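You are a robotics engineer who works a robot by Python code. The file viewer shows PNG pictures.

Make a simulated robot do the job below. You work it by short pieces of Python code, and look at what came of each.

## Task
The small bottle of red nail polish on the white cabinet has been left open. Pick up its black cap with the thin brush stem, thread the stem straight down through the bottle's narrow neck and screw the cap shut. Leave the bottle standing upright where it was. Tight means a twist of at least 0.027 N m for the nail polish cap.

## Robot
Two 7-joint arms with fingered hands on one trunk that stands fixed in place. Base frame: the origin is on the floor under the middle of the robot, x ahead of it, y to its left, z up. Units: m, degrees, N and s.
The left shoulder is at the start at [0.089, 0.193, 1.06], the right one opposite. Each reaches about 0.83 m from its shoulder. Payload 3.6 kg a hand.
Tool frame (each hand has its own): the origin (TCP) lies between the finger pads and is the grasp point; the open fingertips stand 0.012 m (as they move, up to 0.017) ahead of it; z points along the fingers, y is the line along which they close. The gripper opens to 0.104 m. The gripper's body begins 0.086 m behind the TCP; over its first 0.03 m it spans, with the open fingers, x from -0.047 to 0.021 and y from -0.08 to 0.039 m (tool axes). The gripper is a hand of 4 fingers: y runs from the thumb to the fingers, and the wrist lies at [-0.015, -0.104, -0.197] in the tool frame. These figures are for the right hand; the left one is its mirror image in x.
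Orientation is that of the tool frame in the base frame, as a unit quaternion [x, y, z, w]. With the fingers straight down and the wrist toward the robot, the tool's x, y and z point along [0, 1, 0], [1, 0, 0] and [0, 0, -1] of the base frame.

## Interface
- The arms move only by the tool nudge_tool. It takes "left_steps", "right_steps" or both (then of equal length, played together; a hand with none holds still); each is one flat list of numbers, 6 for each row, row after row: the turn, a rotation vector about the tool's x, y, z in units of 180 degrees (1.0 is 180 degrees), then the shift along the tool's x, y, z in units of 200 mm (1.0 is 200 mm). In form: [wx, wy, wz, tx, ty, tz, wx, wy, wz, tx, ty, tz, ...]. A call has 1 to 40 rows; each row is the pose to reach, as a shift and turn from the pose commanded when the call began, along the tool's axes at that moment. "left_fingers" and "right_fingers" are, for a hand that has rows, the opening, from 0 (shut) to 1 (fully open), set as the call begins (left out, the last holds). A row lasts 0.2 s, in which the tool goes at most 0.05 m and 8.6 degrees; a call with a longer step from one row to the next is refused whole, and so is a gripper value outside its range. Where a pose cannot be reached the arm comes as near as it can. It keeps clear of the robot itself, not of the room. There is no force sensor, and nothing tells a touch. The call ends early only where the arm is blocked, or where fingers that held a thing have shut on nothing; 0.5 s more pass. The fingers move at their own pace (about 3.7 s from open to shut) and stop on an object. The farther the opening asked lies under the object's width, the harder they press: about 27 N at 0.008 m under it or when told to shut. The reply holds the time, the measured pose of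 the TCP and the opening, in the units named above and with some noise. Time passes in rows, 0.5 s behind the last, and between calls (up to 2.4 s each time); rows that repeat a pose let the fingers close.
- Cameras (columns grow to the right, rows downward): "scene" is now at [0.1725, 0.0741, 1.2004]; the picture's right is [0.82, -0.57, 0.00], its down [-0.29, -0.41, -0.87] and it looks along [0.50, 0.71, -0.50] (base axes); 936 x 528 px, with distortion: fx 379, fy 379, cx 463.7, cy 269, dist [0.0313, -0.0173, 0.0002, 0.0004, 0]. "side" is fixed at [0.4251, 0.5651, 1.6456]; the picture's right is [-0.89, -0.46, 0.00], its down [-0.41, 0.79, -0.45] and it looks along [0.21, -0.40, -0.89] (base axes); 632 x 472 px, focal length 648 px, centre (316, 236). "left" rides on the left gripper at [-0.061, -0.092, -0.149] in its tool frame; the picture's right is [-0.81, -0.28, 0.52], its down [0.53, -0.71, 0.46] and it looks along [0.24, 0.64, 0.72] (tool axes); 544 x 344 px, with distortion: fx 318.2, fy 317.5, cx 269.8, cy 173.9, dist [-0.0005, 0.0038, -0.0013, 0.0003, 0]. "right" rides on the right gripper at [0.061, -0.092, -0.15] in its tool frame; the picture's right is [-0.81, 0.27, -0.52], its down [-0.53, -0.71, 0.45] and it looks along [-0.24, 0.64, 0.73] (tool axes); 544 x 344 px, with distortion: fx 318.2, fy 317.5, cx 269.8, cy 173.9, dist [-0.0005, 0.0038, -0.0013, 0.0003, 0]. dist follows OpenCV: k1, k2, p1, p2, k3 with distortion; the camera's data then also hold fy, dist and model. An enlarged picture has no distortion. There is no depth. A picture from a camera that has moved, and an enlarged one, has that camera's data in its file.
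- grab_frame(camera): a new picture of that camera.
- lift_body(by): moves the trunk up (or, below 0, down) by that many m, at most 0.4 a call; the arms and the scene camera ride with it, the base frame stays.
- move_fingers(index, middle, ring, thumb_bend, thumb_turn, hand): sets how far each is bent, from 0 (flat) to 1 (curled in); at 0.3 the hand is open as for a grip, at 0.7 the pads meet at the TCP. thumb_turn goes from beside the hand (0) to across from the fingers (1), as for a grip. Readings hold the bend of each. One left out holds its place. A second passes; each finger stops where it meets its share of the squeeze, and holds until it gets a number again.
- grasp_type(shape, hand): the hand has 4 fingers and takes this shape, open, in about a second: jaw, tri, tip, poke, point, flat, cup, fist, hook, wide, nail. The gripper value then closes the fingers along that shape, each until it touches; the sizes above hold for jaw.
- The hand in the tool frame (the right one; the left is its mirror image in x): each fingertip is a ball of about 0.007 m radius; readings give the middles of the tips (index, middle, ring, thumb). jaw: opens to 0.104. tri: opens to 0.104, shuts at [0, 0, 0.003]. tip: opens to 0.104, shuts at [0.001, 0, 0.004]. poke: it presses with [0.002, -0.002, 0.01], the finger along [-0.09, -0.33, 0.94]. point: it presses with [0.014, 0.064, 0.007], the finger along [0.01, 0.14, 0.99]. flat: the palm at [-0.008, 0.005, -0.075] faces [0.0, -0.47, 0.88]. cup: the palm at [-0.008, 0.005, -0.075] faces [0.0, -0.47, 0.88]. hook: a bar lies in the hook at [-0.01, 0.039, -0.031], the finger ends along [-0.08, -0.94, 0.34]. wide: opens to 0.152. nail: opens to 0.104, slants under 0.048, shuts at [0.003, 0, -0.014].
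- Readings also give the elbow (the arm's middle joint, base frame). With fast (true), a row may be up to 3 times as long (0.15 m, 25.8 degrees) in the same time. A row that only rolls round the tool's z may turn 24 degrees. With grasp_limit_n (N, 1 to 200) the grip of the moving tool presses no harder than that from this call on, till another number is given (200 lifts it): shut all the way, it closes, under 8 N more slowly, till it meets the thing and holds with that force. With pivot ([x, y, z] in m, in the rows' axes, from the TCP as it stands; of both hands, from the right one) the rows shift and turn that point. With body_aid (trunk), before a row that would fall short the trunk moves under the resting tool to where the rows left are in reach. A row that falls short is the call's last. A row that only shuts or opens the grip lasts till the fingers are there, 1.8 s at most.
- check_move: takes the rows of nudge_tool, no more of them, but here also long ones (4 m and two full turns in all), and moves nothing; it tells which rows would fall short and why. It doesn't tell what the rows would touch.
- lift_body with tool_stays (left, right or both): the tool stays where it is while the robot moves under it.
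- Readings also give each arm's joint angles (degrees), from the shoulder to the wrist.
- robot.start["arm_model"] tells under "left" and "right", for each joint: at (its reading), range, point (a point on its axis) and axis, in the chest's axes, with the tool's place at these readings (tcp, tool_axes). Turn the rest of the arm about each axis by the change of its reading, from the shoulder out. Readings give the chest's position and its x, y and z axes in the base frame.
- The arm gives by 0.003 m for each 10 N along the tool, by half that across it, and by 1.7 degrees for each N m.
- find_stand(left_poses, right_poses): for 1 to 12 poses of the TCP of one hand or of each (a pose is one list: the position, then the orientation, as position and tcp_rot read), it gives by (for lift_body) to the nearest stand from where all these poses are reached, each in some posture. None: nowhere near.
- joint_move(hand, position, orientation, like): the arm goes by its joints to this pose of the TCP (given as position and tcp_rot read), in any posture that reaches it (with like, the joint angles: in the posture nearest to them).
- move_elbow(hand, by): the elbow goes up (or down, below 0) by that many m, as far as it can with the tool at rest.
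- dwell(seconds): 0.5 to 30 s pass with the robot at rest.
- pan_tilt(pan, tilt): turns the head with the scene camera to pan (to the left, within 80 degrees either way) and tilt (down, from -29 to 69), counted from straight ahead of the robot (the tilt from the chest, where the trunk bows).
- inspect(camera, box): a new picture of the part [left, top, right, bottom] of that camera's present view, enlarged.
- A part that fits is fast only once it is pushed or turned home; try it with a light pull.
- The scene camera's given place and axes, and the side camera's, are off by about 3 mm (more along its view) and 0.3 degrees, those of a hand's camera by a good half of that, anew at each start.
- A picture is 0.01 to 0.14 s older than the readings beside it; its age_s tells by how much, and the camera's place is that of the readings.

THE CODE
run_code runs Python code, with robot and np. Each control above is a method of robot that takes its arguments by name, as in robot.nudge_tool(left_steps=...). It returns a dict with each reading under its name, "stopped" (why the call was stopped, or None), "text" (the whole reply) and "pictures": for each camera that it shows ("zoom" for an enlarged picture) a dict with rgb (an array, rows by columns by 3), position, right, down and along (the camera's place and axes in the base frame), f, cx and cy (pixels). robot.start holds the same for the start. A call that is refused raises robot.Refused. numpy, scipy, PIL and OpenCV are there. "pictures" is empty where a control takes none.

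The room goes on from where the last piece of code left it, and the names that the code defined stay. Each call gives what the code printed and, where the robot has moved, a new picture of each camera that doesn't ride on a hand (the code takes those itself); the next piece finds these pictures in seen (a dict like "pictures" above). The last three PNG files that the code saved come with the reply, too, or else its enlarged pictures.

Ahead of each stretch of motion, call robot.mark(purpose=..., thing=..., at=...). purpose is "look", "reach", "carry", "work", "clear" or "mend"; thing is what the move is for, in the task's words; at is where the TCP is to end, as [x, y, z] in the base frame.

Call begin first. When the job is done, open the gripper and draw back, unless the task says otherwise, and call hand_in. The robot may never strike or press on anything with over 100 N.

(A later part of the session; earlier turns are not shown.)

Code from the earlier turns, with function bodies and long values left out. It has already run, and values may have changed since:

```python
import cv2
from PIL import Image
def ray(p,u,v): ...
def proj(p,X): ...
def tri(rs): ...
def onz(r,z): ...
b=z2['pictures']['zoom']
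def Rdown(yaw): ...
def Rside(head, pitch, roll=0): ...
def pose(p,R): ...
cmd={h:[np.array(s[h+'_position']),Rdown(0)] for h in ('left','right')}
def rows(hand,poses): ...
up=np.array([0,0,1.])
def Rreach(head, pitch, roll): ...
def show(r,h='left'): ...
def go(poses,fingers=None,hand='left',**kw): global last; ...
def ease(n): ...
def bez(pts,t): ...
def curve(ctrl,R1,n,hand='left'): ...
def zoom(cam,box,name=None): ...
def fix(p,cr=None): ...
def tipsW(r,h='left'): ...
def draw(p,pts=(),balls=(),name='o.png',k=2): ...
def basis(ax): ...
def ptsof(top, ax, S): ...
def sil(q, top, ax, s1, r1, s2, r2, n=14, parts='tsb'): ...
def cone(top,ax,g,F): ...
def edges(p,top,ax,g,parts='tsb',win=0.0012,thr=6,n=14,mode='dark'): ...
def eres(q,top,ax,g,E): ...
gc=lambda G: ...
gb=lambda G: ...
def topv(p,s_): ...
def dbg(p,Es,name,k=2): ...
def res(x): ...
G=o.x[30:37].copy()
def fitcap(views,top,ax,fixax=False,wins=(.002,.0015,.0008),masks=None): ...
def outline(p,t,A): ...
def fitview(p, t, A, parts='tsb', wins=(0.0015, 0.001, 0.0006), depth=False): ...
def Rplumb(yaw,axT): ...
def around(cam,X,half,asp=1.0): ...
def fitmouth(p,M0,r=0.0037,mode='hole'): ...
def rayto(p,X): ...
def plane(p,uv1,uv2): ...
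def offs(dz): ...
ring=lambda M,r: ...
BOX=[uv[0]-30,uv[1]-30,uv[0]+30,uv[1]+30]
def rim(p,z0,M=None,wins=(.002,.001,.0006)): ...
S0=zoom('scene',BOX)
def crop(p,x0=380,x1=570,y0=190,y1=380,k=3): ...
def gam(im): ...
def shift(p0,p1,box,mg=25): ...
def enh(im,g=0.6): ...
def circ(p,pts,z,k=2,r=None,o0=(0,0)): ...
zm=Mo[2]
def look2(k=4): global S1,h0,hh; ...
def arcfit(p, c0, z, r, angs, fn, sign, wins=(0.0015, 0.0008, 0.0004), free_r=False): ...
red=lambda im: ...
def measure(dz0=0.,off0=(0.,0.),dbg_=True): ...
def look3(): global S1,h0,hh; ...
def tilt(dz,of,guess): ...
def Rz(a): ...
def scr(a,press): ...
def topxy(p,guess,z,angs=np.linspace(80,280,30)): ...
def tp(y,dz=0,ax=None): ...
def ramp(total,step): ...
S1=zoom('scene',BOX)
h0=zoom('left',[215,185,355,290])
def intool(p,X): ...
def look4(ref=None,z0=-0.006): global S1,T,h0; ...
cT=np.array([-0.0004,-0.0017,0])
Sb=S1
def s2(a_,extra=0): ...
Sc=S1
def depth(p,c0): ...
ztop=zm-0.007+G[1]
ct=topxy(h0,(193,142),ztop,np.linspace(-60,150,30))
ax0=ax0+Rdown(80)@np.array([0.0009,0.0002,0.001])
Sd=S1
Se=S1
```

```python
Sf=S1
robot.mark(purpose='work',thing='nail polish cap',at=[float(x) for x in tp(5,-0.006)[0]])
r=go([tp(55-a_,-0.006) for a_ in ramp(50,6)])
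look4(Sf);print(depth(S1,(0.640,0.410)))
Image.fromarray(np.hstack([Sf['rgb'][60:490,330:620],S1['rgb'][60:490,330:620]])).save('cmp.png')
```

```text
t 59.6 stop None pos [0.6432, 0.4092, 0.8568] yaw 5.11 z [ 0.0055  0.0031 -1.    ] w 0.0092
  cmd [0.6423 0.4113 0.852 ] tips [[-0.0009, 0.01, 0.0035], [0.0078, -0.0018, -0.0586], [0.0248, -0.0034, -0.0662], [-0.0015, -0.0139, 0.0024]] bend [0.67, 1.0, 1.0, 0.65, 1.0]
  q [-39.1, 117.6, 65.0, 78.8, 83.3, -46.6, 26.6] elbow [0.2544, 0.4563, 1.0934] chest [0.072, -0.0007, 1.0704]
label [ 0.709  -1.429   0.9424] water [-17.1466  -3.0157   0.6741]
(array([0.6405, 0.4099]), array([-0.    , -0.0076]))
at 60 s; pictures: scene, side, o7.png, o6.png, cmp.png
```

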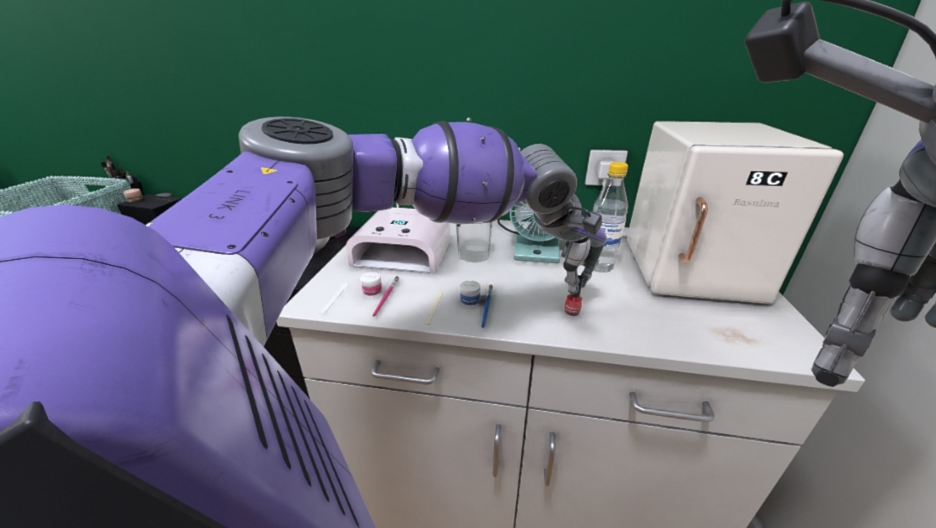

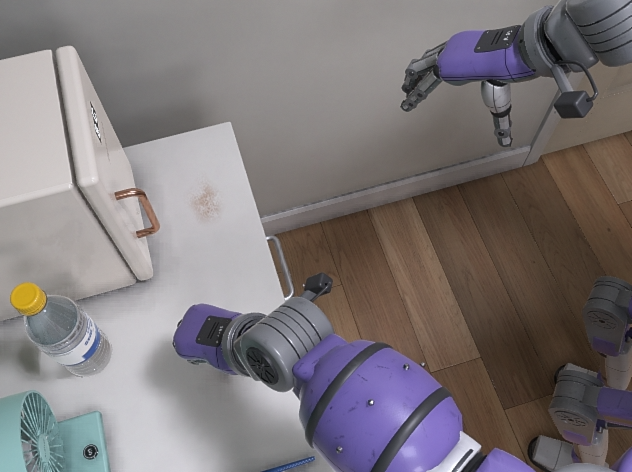

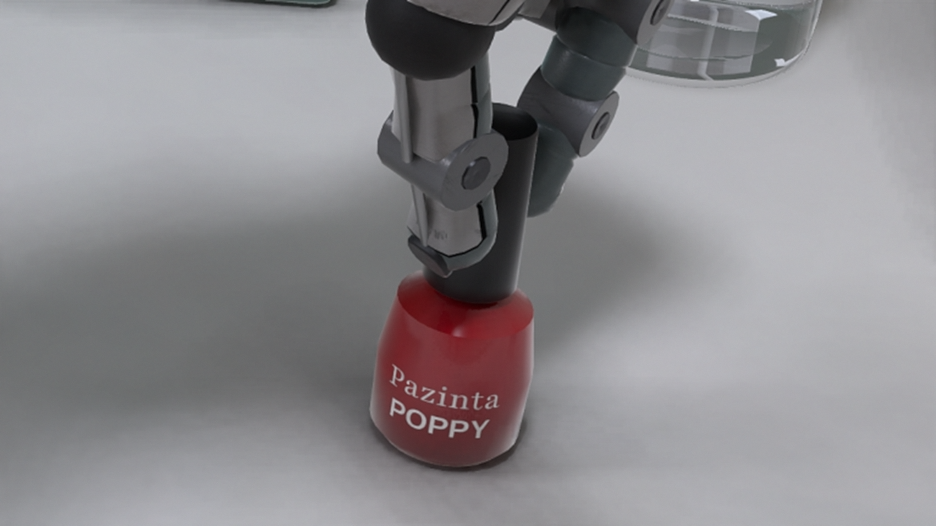

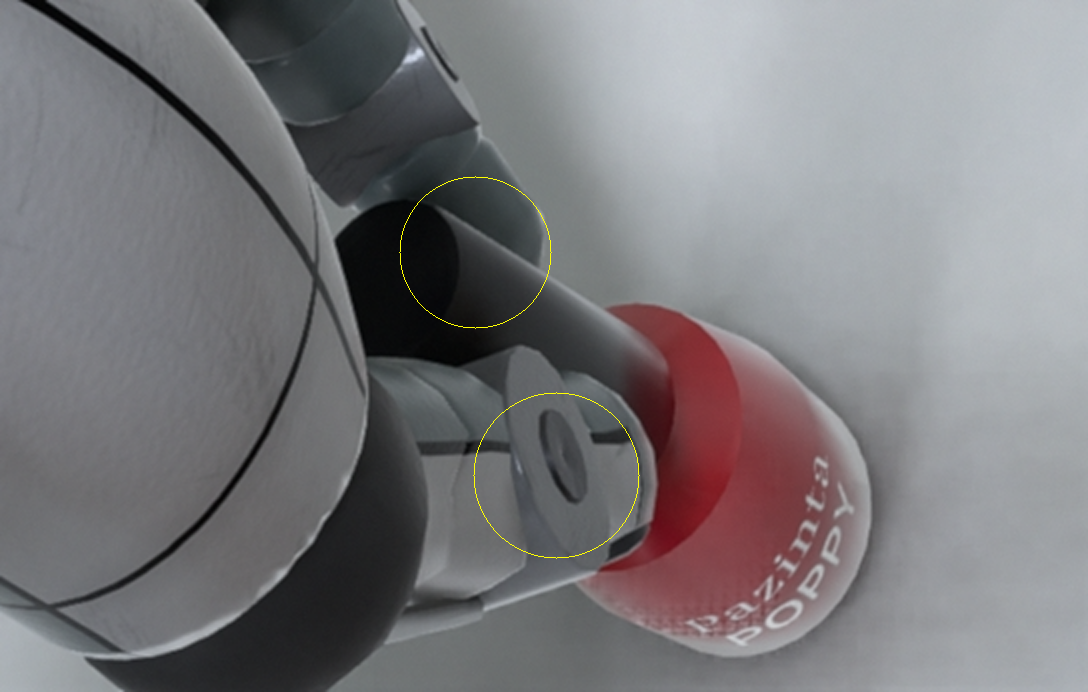

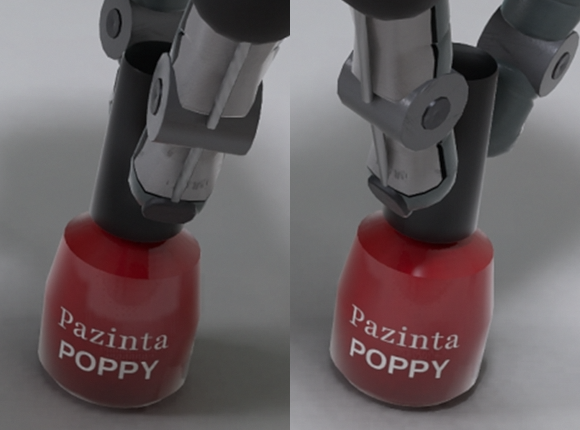

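```python
Sg=S1;hg=h0
robot.mark(purpose='work',thing='nail polish cap',at=[float(x) for x in tp(-30,-0.0065)[0]])
r=go([tp(5-a_,-0.0065) for a_ in ramp(35,5)])
look4(Sg);print(depth(S1,(0.640,0.410)))
Image.fromarray(np.hstack([Sg['rgb'][60:490,330:620],S1['rgb'][60:490,330:620]])).save('cmp.png')
```

```text
t 61.7 stop None pos [0.6432, 0.409, 0.8578] yaw -29.74 z [ 0.0045  0.0003 -1.    ] w 0.0092
  cmd [0.6423 0.4102 0.8515] tips [[-0.0009, 0.01, 0.0035], [0.0078, -0.0018, -0.0586], [0.0248, -0.0034, -0.0662], [-0.001, -0.0146, 0.004]] bend [0.67, 1.0, 1.0, 0.65, 1.0]
  q [-48.5, 120.7, 76.8, 60.3, 118.2, -53.7, -37.3] elbow [0.2733, 0.4465, 1.0758] chest [0.0724, -0.0007, 1.0704]
label [-9.2666 -7.4685  0.5991] water [ 5.5481 13.157   0.1889]
(array([0.6419, 0.4099]), array([ 0.    , -0.0077]))
at 62 s; pictures: scene, side, o7.png, o6.png, cmp.png
```

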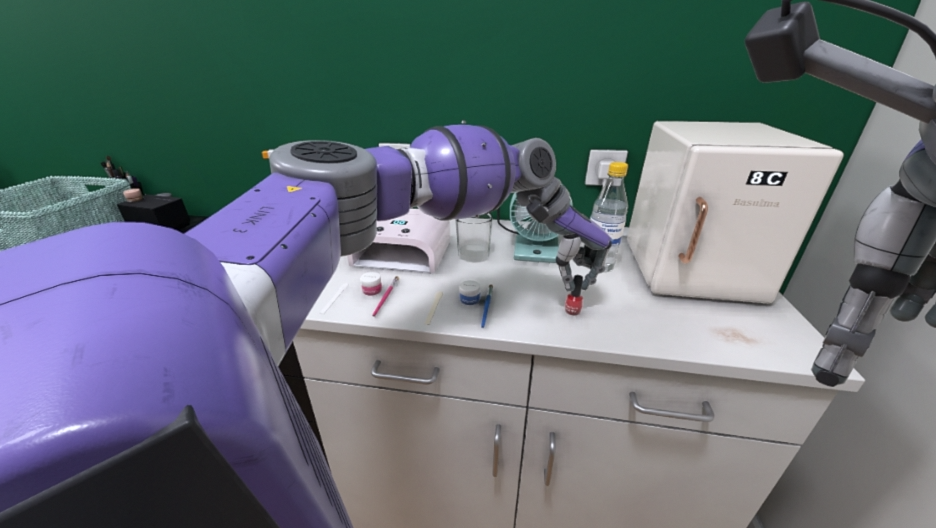

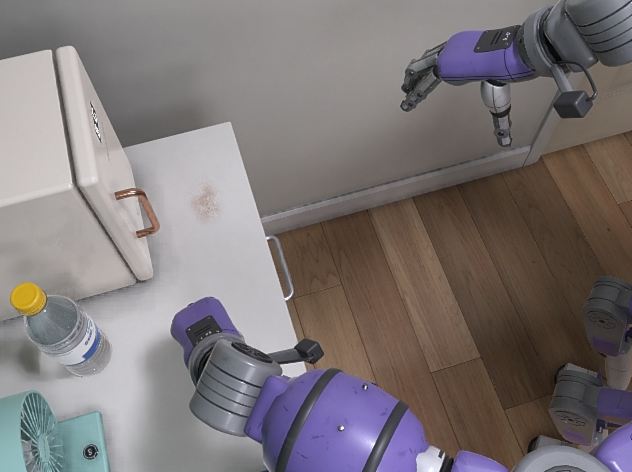

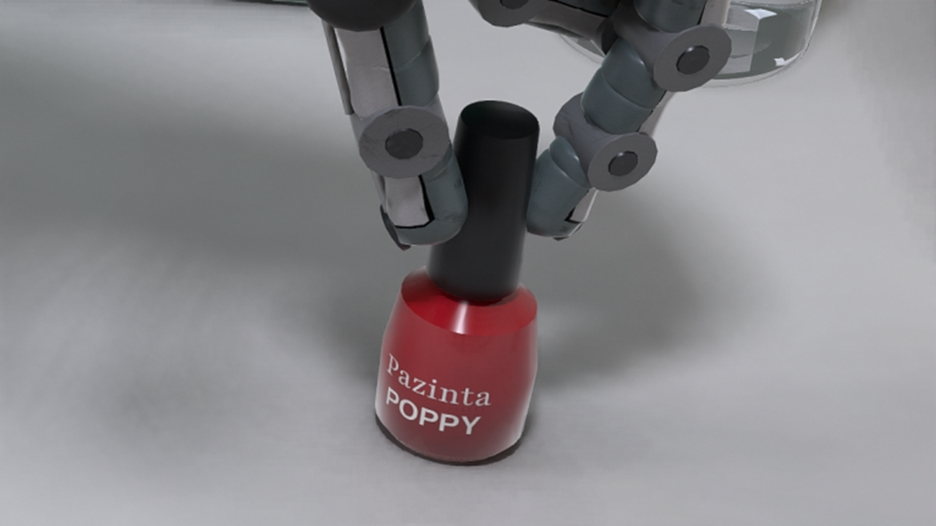

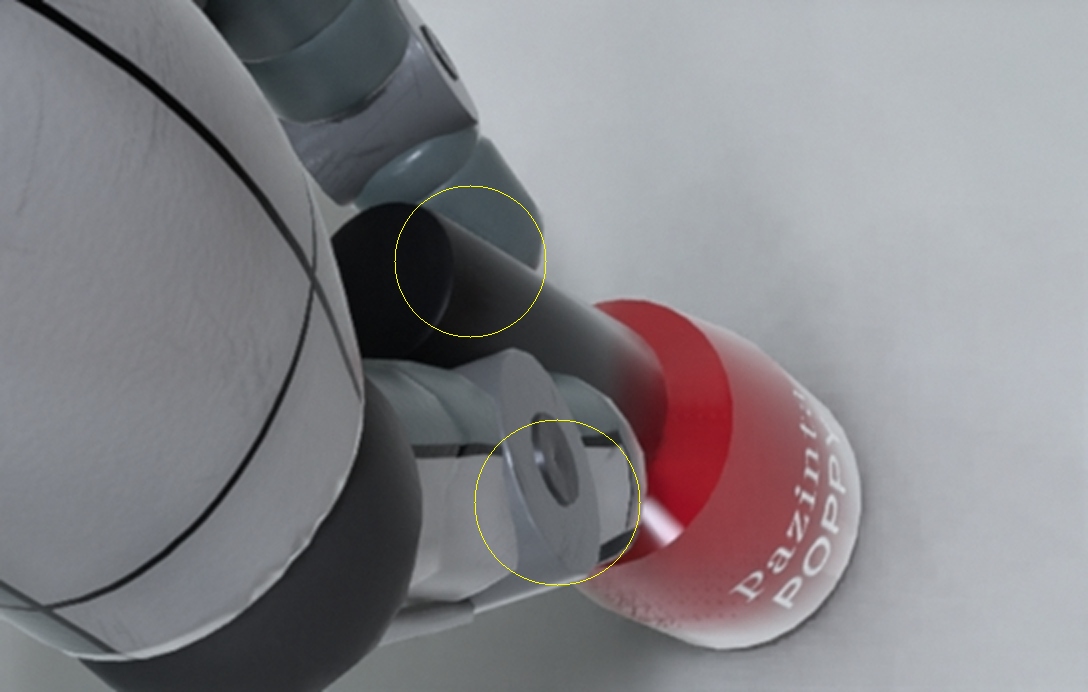

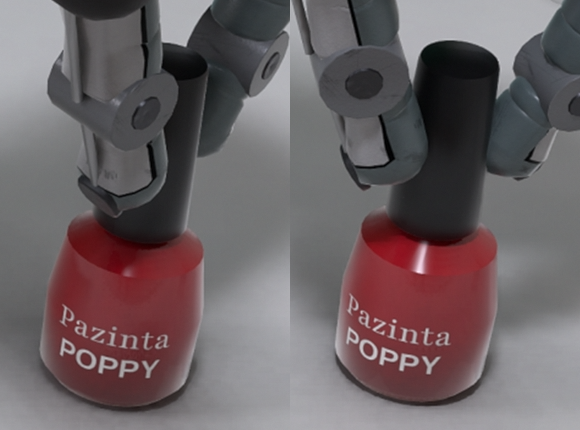

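```python
Sh=S1;hh_=h0
robot.mark(purpose='work',thing='nail polish cap',at=[float(x) for x in tp(-46,-0.0085)[0]])
r=go([tp(-30,-0.0075),tp(-30.3,-0.0085)]+[tp(-30-a_,-0.0085) for a_ in ramp(16,4)])
look4(Sh);print(depth(S1,(0.6415,0.410)));print('label in hand cam',shift(hh_,h0,(362,195,428,308),20))
Image.fromarray(np.hstack([Sh['rgb'][60:490,330:620],S1['rgb'][60:490,330:620]])).save('cmp.png')
```

```text
t 63.6 stop None pos [0.6433, 0.4085, 0.8576] yaw -45.70 z [ 0.0078 -0.0033 -1.    ] w 0.0089
  cmd [0.6421 0.4098 0.8495] tips [[-0.0009, 0.01, 0.0035], [0.0078, -0.0018, -0.0586], [0.0248, -0.0034, -0.0662], [-0.001, -0.0146, 0.004]] bend [0.67, 1.0, 1.0, 0.65, 1.0]
  q [-52.5, 127.1, 82.0, 44.9, 127.6, -66.5, -61.9] elbow [0.2983, 0.4232, 1.0625] chest [0.0723, -0.0008, 1.0704]
label [-8.3923 -3.1712  0.6687] water [12.848  19.2176  0.4063]
(array([0.6423, 0.4094]), array([ 0.0001, -0.0077]))
label in hand cam [ 1.068  -0.5449  0.6058]
at 64 s; pictures: scene, side, o7.png, o6.png, cmp.png
```

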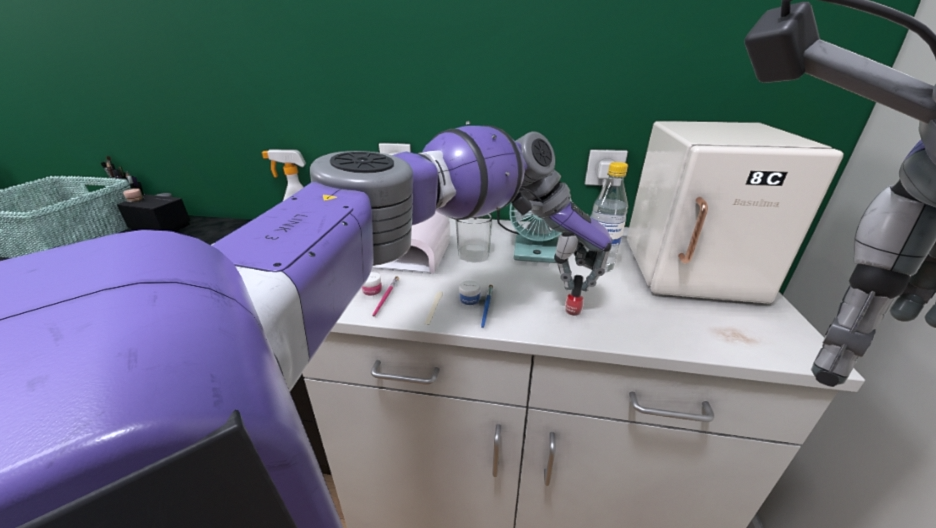

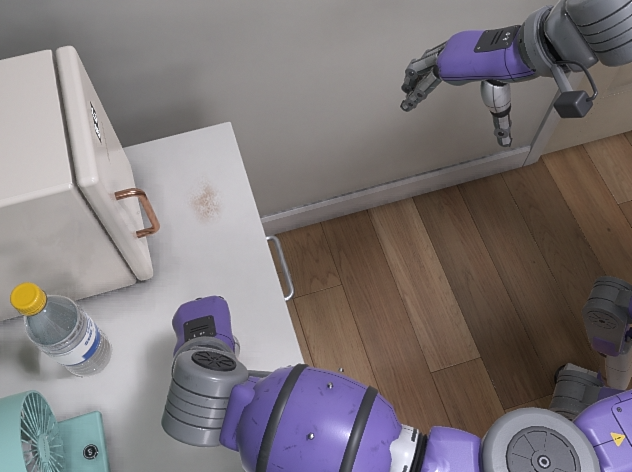

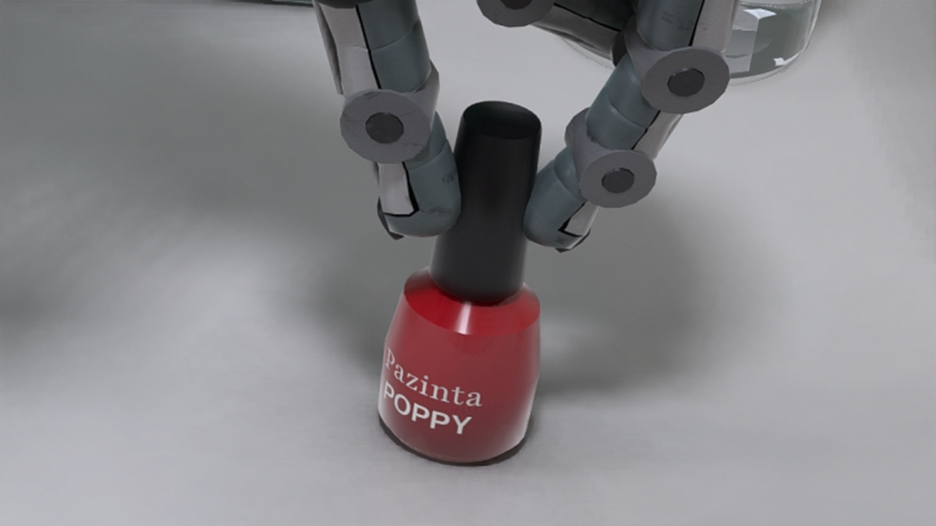

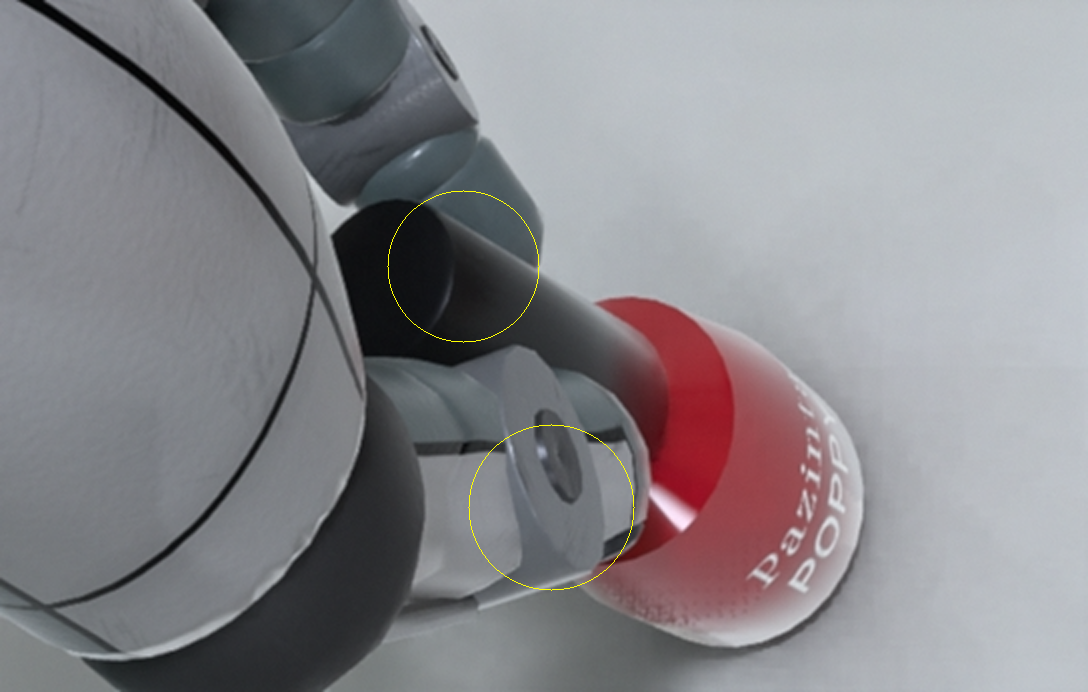

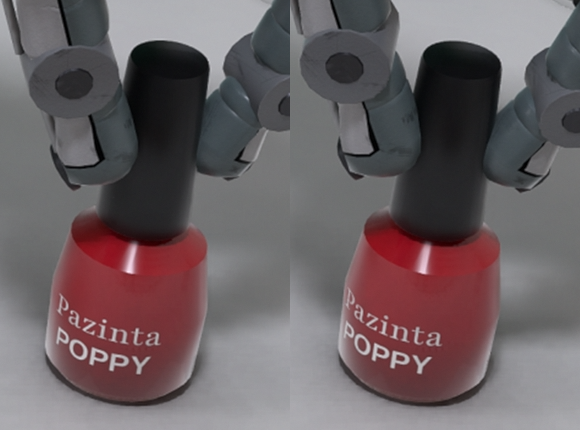

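```python
def unwrap(p,cxy):
    q=fix(p);ph=np.arctan2(*(q['position'][:2]-cxy)[::-1]);t=ph+np.radians(np.arange(-80,80,.5));z=np.linspace(0.824,0.804,90)
    TT,ZZ=np.meshgrid(t,z);X=np.stack([cxy[0]+0.0152*np.cos(TT),cxy[1]+0.0152*np.sin(TT),ZZ],-1).reshape(-1,3)
    uv=proj(q,X).reshape(90,-1,2).astype(np.float32);return cv2.remap(p['rgb'],uv[...,0],uv[...,1],cv2.INTER_CUBIC)
U=[];
for nm,p in dict(S0=S0,Sb=Sb,Sc=Sc,Se=Se,Sf=Sf,Sg=Sg,Sh=Sh,now=S1).items():
    cs,_=arcfit(p,(0.641,0.4095),zm-0.013,0.01287,np.r_[np.linspace(-120,-95,8),np.linspace(-75,-15,14),np.linspace(20,70,10),np.linspace(95,115,8)],red,-1,wins=(.0025,.001,.0005))
    U.append(unwrap(p,cs));g=lambda im:(im[...,1]-cv2.GaussianBlur(im[...,1].astype(np.float32),(0,0),8)).astype(np.float32)
    m=cv2.matchTemplate(g(U[-1]),g(U[0])[10:80,140:240],cv2.TM_CCOEFF_NORMED);j,i=np.unravel_index(m.argmax(),m.shape)
    print(nm,cs,'turn',(i-140)*.5,'dz',j-10,m.max())
Image.fromarray(np.vstack(U)).save('u.png')
```

```text
S0 [0.6417 0.4101] turn 0.0 dz 0 0.9999998
Sb [0.6414 0.4082] turn -9.5 dz 0 0.9676023
Sc [0.642  0.4092] turn -10.0 dz 0 0.96751904
Se [0.6392 0.4094] turn -18.0 dz 0 0.970671
Sf [0.6398 0.4099] turn -19.0 dz 0 0.95264137
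Sg [0.6405 0.4099] turn -21.0 dz 1 0.9533865
Sh [0.6419 0.4099] turn -30.5 dz 0 0.9578289
now [0.6423 0.4094] turn -39.5 dz 0 0.9540066
at 64 s; pictures: u.png
```

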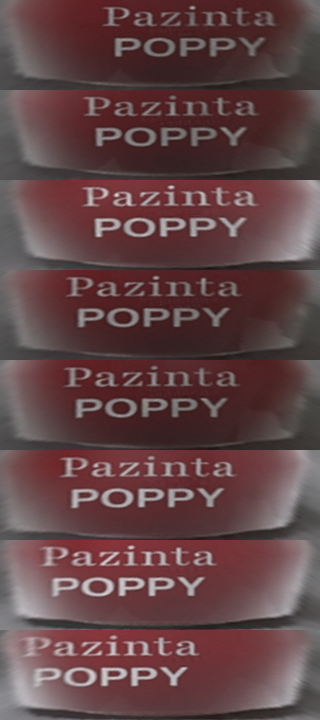

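```python
ax1=ax0+np.array([-0.0003,0.0003,0])
robot.mark(purpose='work',thing='nail polish bottle',at=[float(x) for x in tp(-2,0.003,ax1)[0]])
path=[tp(-46,z_) for z_ in (-0.006,-0.003,0.0,0.002,0.0035)]+[tp(-46+a_,0.004,ax1) for a_ in ramp(44,7)]
r=go(path)
look4();Image.fromarray(np.hstack([S0['rgb'][60:490,330:620],Sh['rgb'][60:490,330:620],S1['rgb'][60:490,330:620]])).save('cmp.png')
```

```text
t 66.7 stop None pos [0.6428, 0.4092, 0.8637] yaw -1.94 z [ 0.0013 -0.0071 -1.    ] w 0.0081
  cmd [0.642  0.4114 0.862 ] tips [[-0.0016, 0.0102, 0.0038], [0.0078, -0.0018, -0.0586], [0.0248, -0.0034, -0.0662], [-0.0024, -0.0131, 0.0029]] bend [0.66, 1.0, 1.0, 0.65, 1.0]
  q [-40.3, 117.0, 67.8, 76.3, 91.0, -46.4, 13.0] elbow [0.2512, 0.4567, 1.0928] chest [0.0716, -0.0001, 1.0708]
at 67 s; pictures: scene, side, o7.png, o6.png, cmp.png
```

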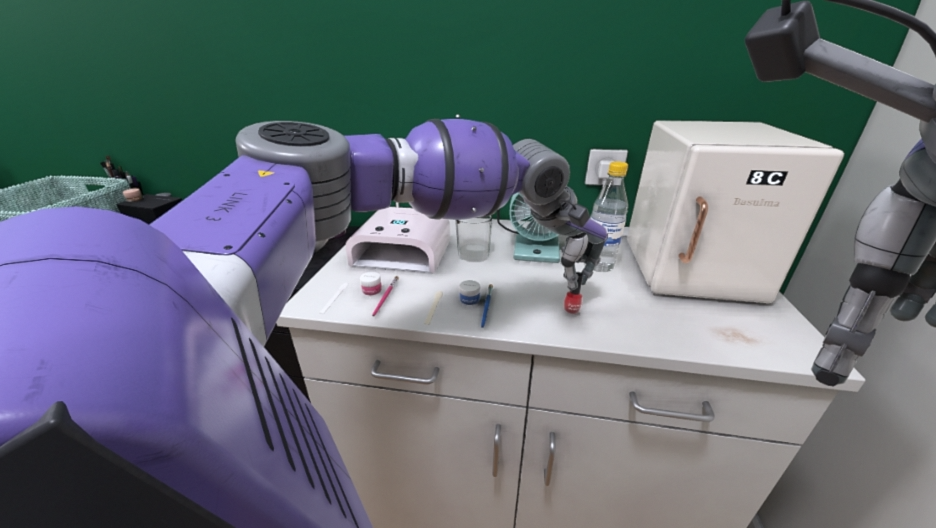

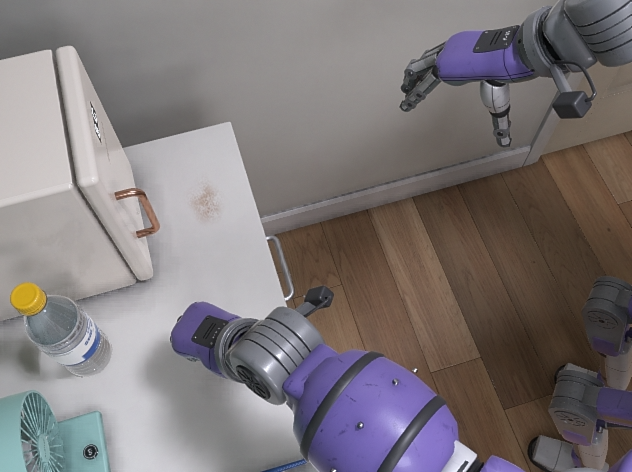

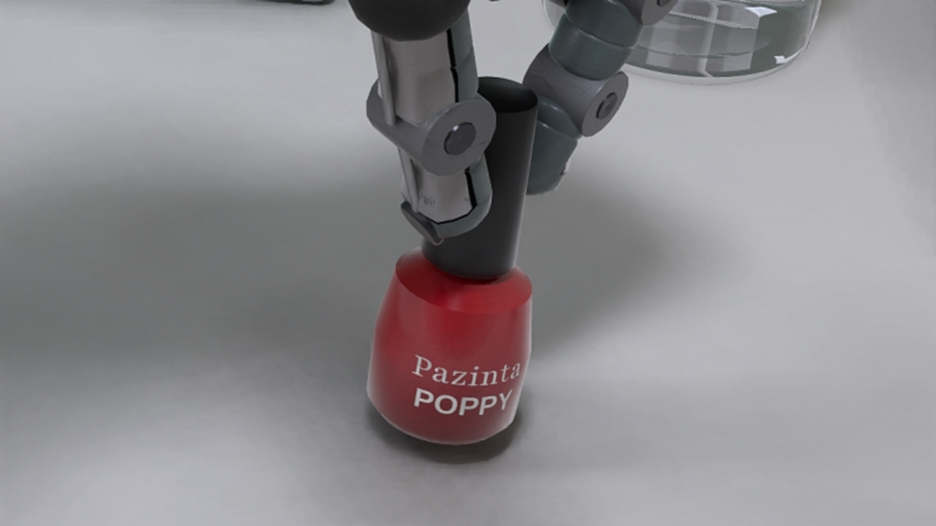

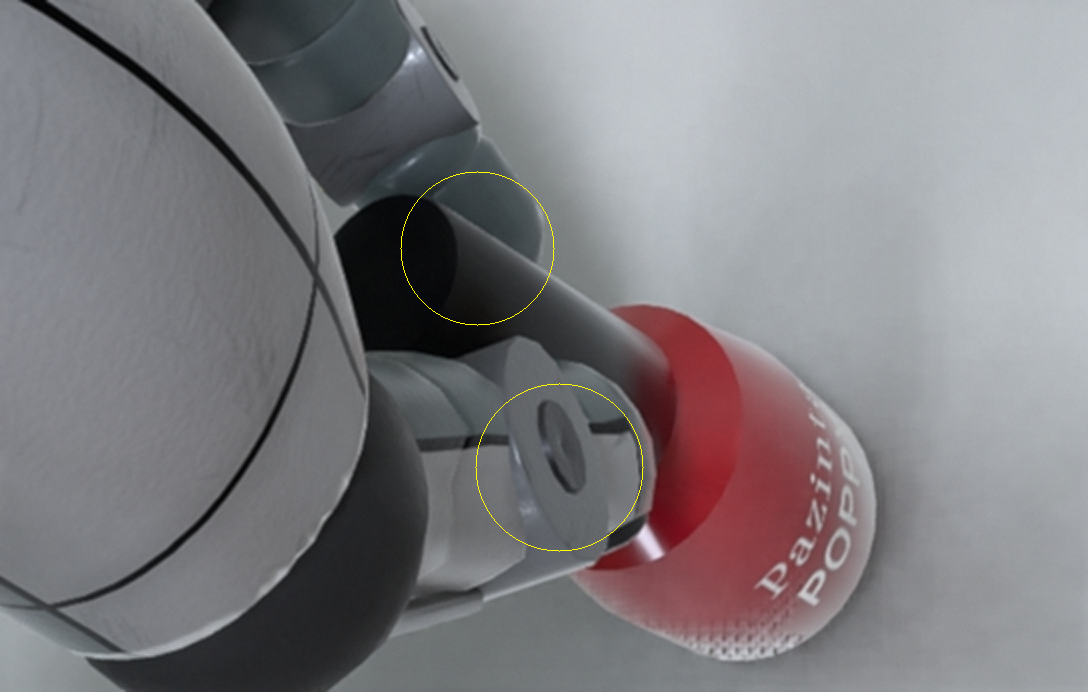

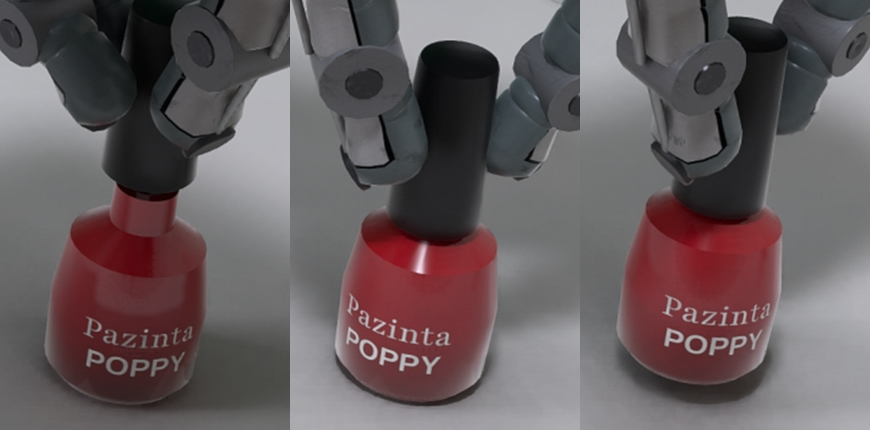

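```python
ax2=ax1+np.array([0.0007,-0.0008,0])
robot.mark(purpose='carry',thing='nail polish bottle',at=[float(x) for x in tp(-2,-0.0012,ax2)[0]])
r=go([tp(-2,z_,ax2) for z_ in (0.0028,0.001,-0.0003,-0.0012)])
p0,R0=cmd['left'];pend=p0+np.array([-0.14,-0.01,0.16])
robot.mark(purpose='clear',thing='nail polish bottle',at=[float(x) for x in pend])
path=[(p0,R0),(p0+0.0002*up,R0),(p0+0.0005*up,R0)]+[(bez([p0+0.0005*up,p0+0.08*up,p0+0.13*up,pend],t),R0) for t in ease(12)]
r=go(path,fingers=0.7)
S1=zoom('scene',BOX);print(depth(S1,(0.6415,0.410)))
Image.fromarray(np.hstack([S0['rgb'][60:490,330:620],S1['rgb'][60:490,330:620]])).save('cmp.png')
b2=zoom('side',[180,280,290,390]);Image.fromarray(np.hstack([b['rgb'],b2['rgb']])).save('cmp2.png')
```

```text
t 67.7 stop None pos [0.6438, 0.4084, 0.8583] yaw -2.11 z [ 0.0042 -0.0015 -1.    ] w 0.0086
  cmd [0.6427 0.4106 0.8568] tips [[-0.0016, 0.0102, 0.0038], [0.0078, -0.0018, -0.0586], [0.0248, -0.0034, -0.0662], [-0.0013, -0.0143, 0.0027]] bend [0.66, 1.0, 1.0, 0.64, 1.0]
  q [-40.8, 117.2, 67.5, 76.3, 90.9, -45.7, 13.2] elbow [0.2552, 0.458, 1.0908] chest [0.0715, -0.0001, 1.0708]
t 72.3 stop None pos [0.5017, 0.4006, 1.0173] yaw -1.94 z [ 0.0042 -0.0015 -1.    ] w 0.0756
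  cmd [0.5027 0.4006 1.0168] tips [[0.0, 0.0442, 0.0037], [0.0094, -0.004, -0.0473], [0.0253, -0.0072, -0.0547], [0.0006, -0.044, 0.0033]] bend [0.41, 0.93, 0.95, 0.42, 1.0]
  q [-14.3, 97.3, 74.2, 104.7, 88.6, -77.6, 20.4] elbow [0.1464, 0.5021, 1.0988] chest [0.0714, -0.0001, 1.0711]
(array([0.6396, 0.4097]), array([-0.    , -0.0076]))
at 72 s; pictures: scene, side, cmp.png, cmp2.png
```

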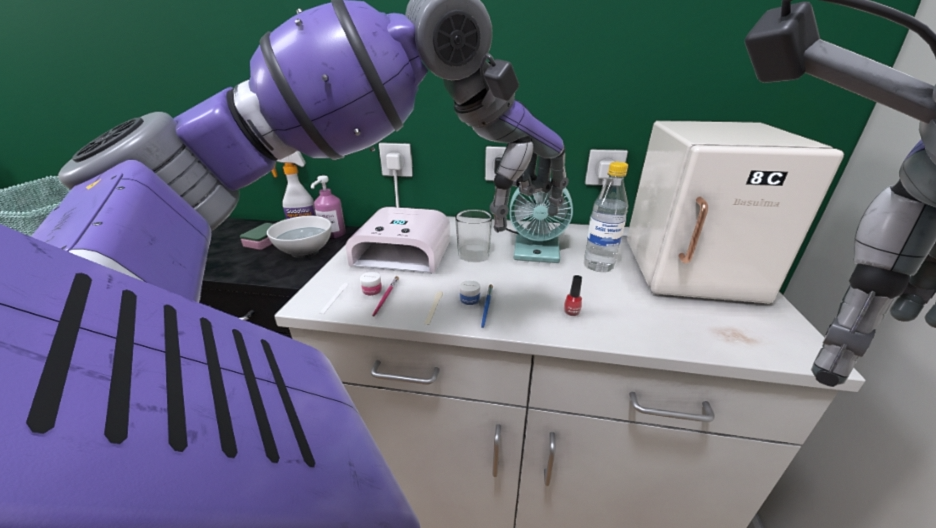

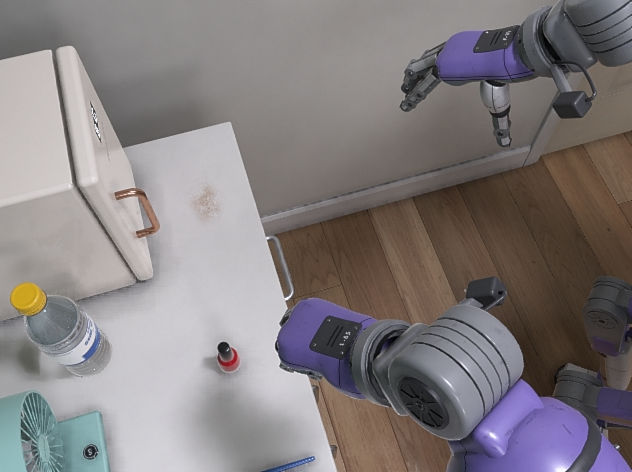

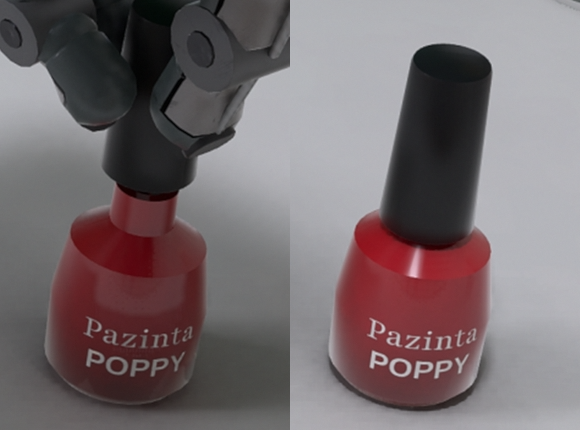

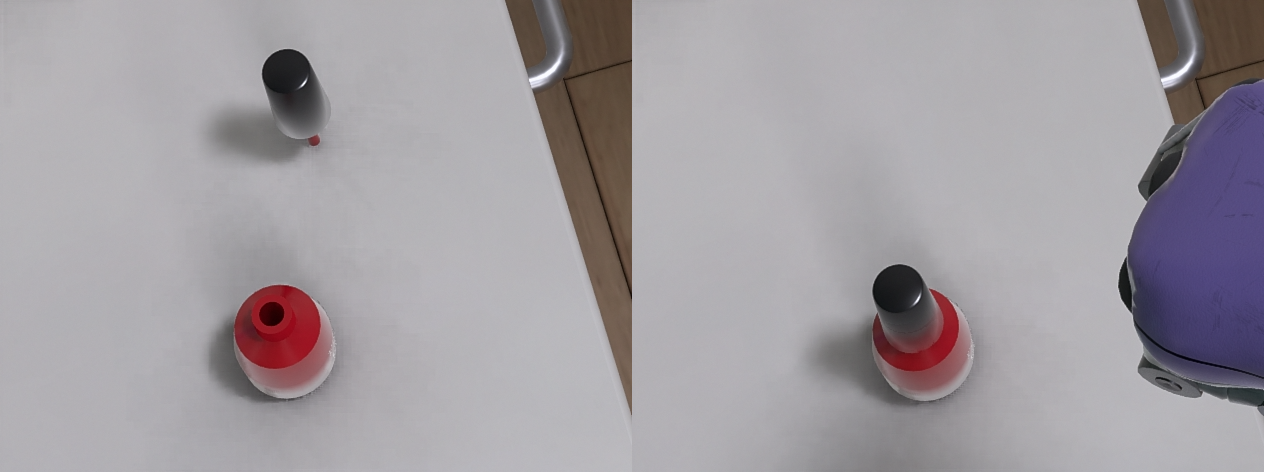

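Request:
hand_in()

```text
Handed in.
```

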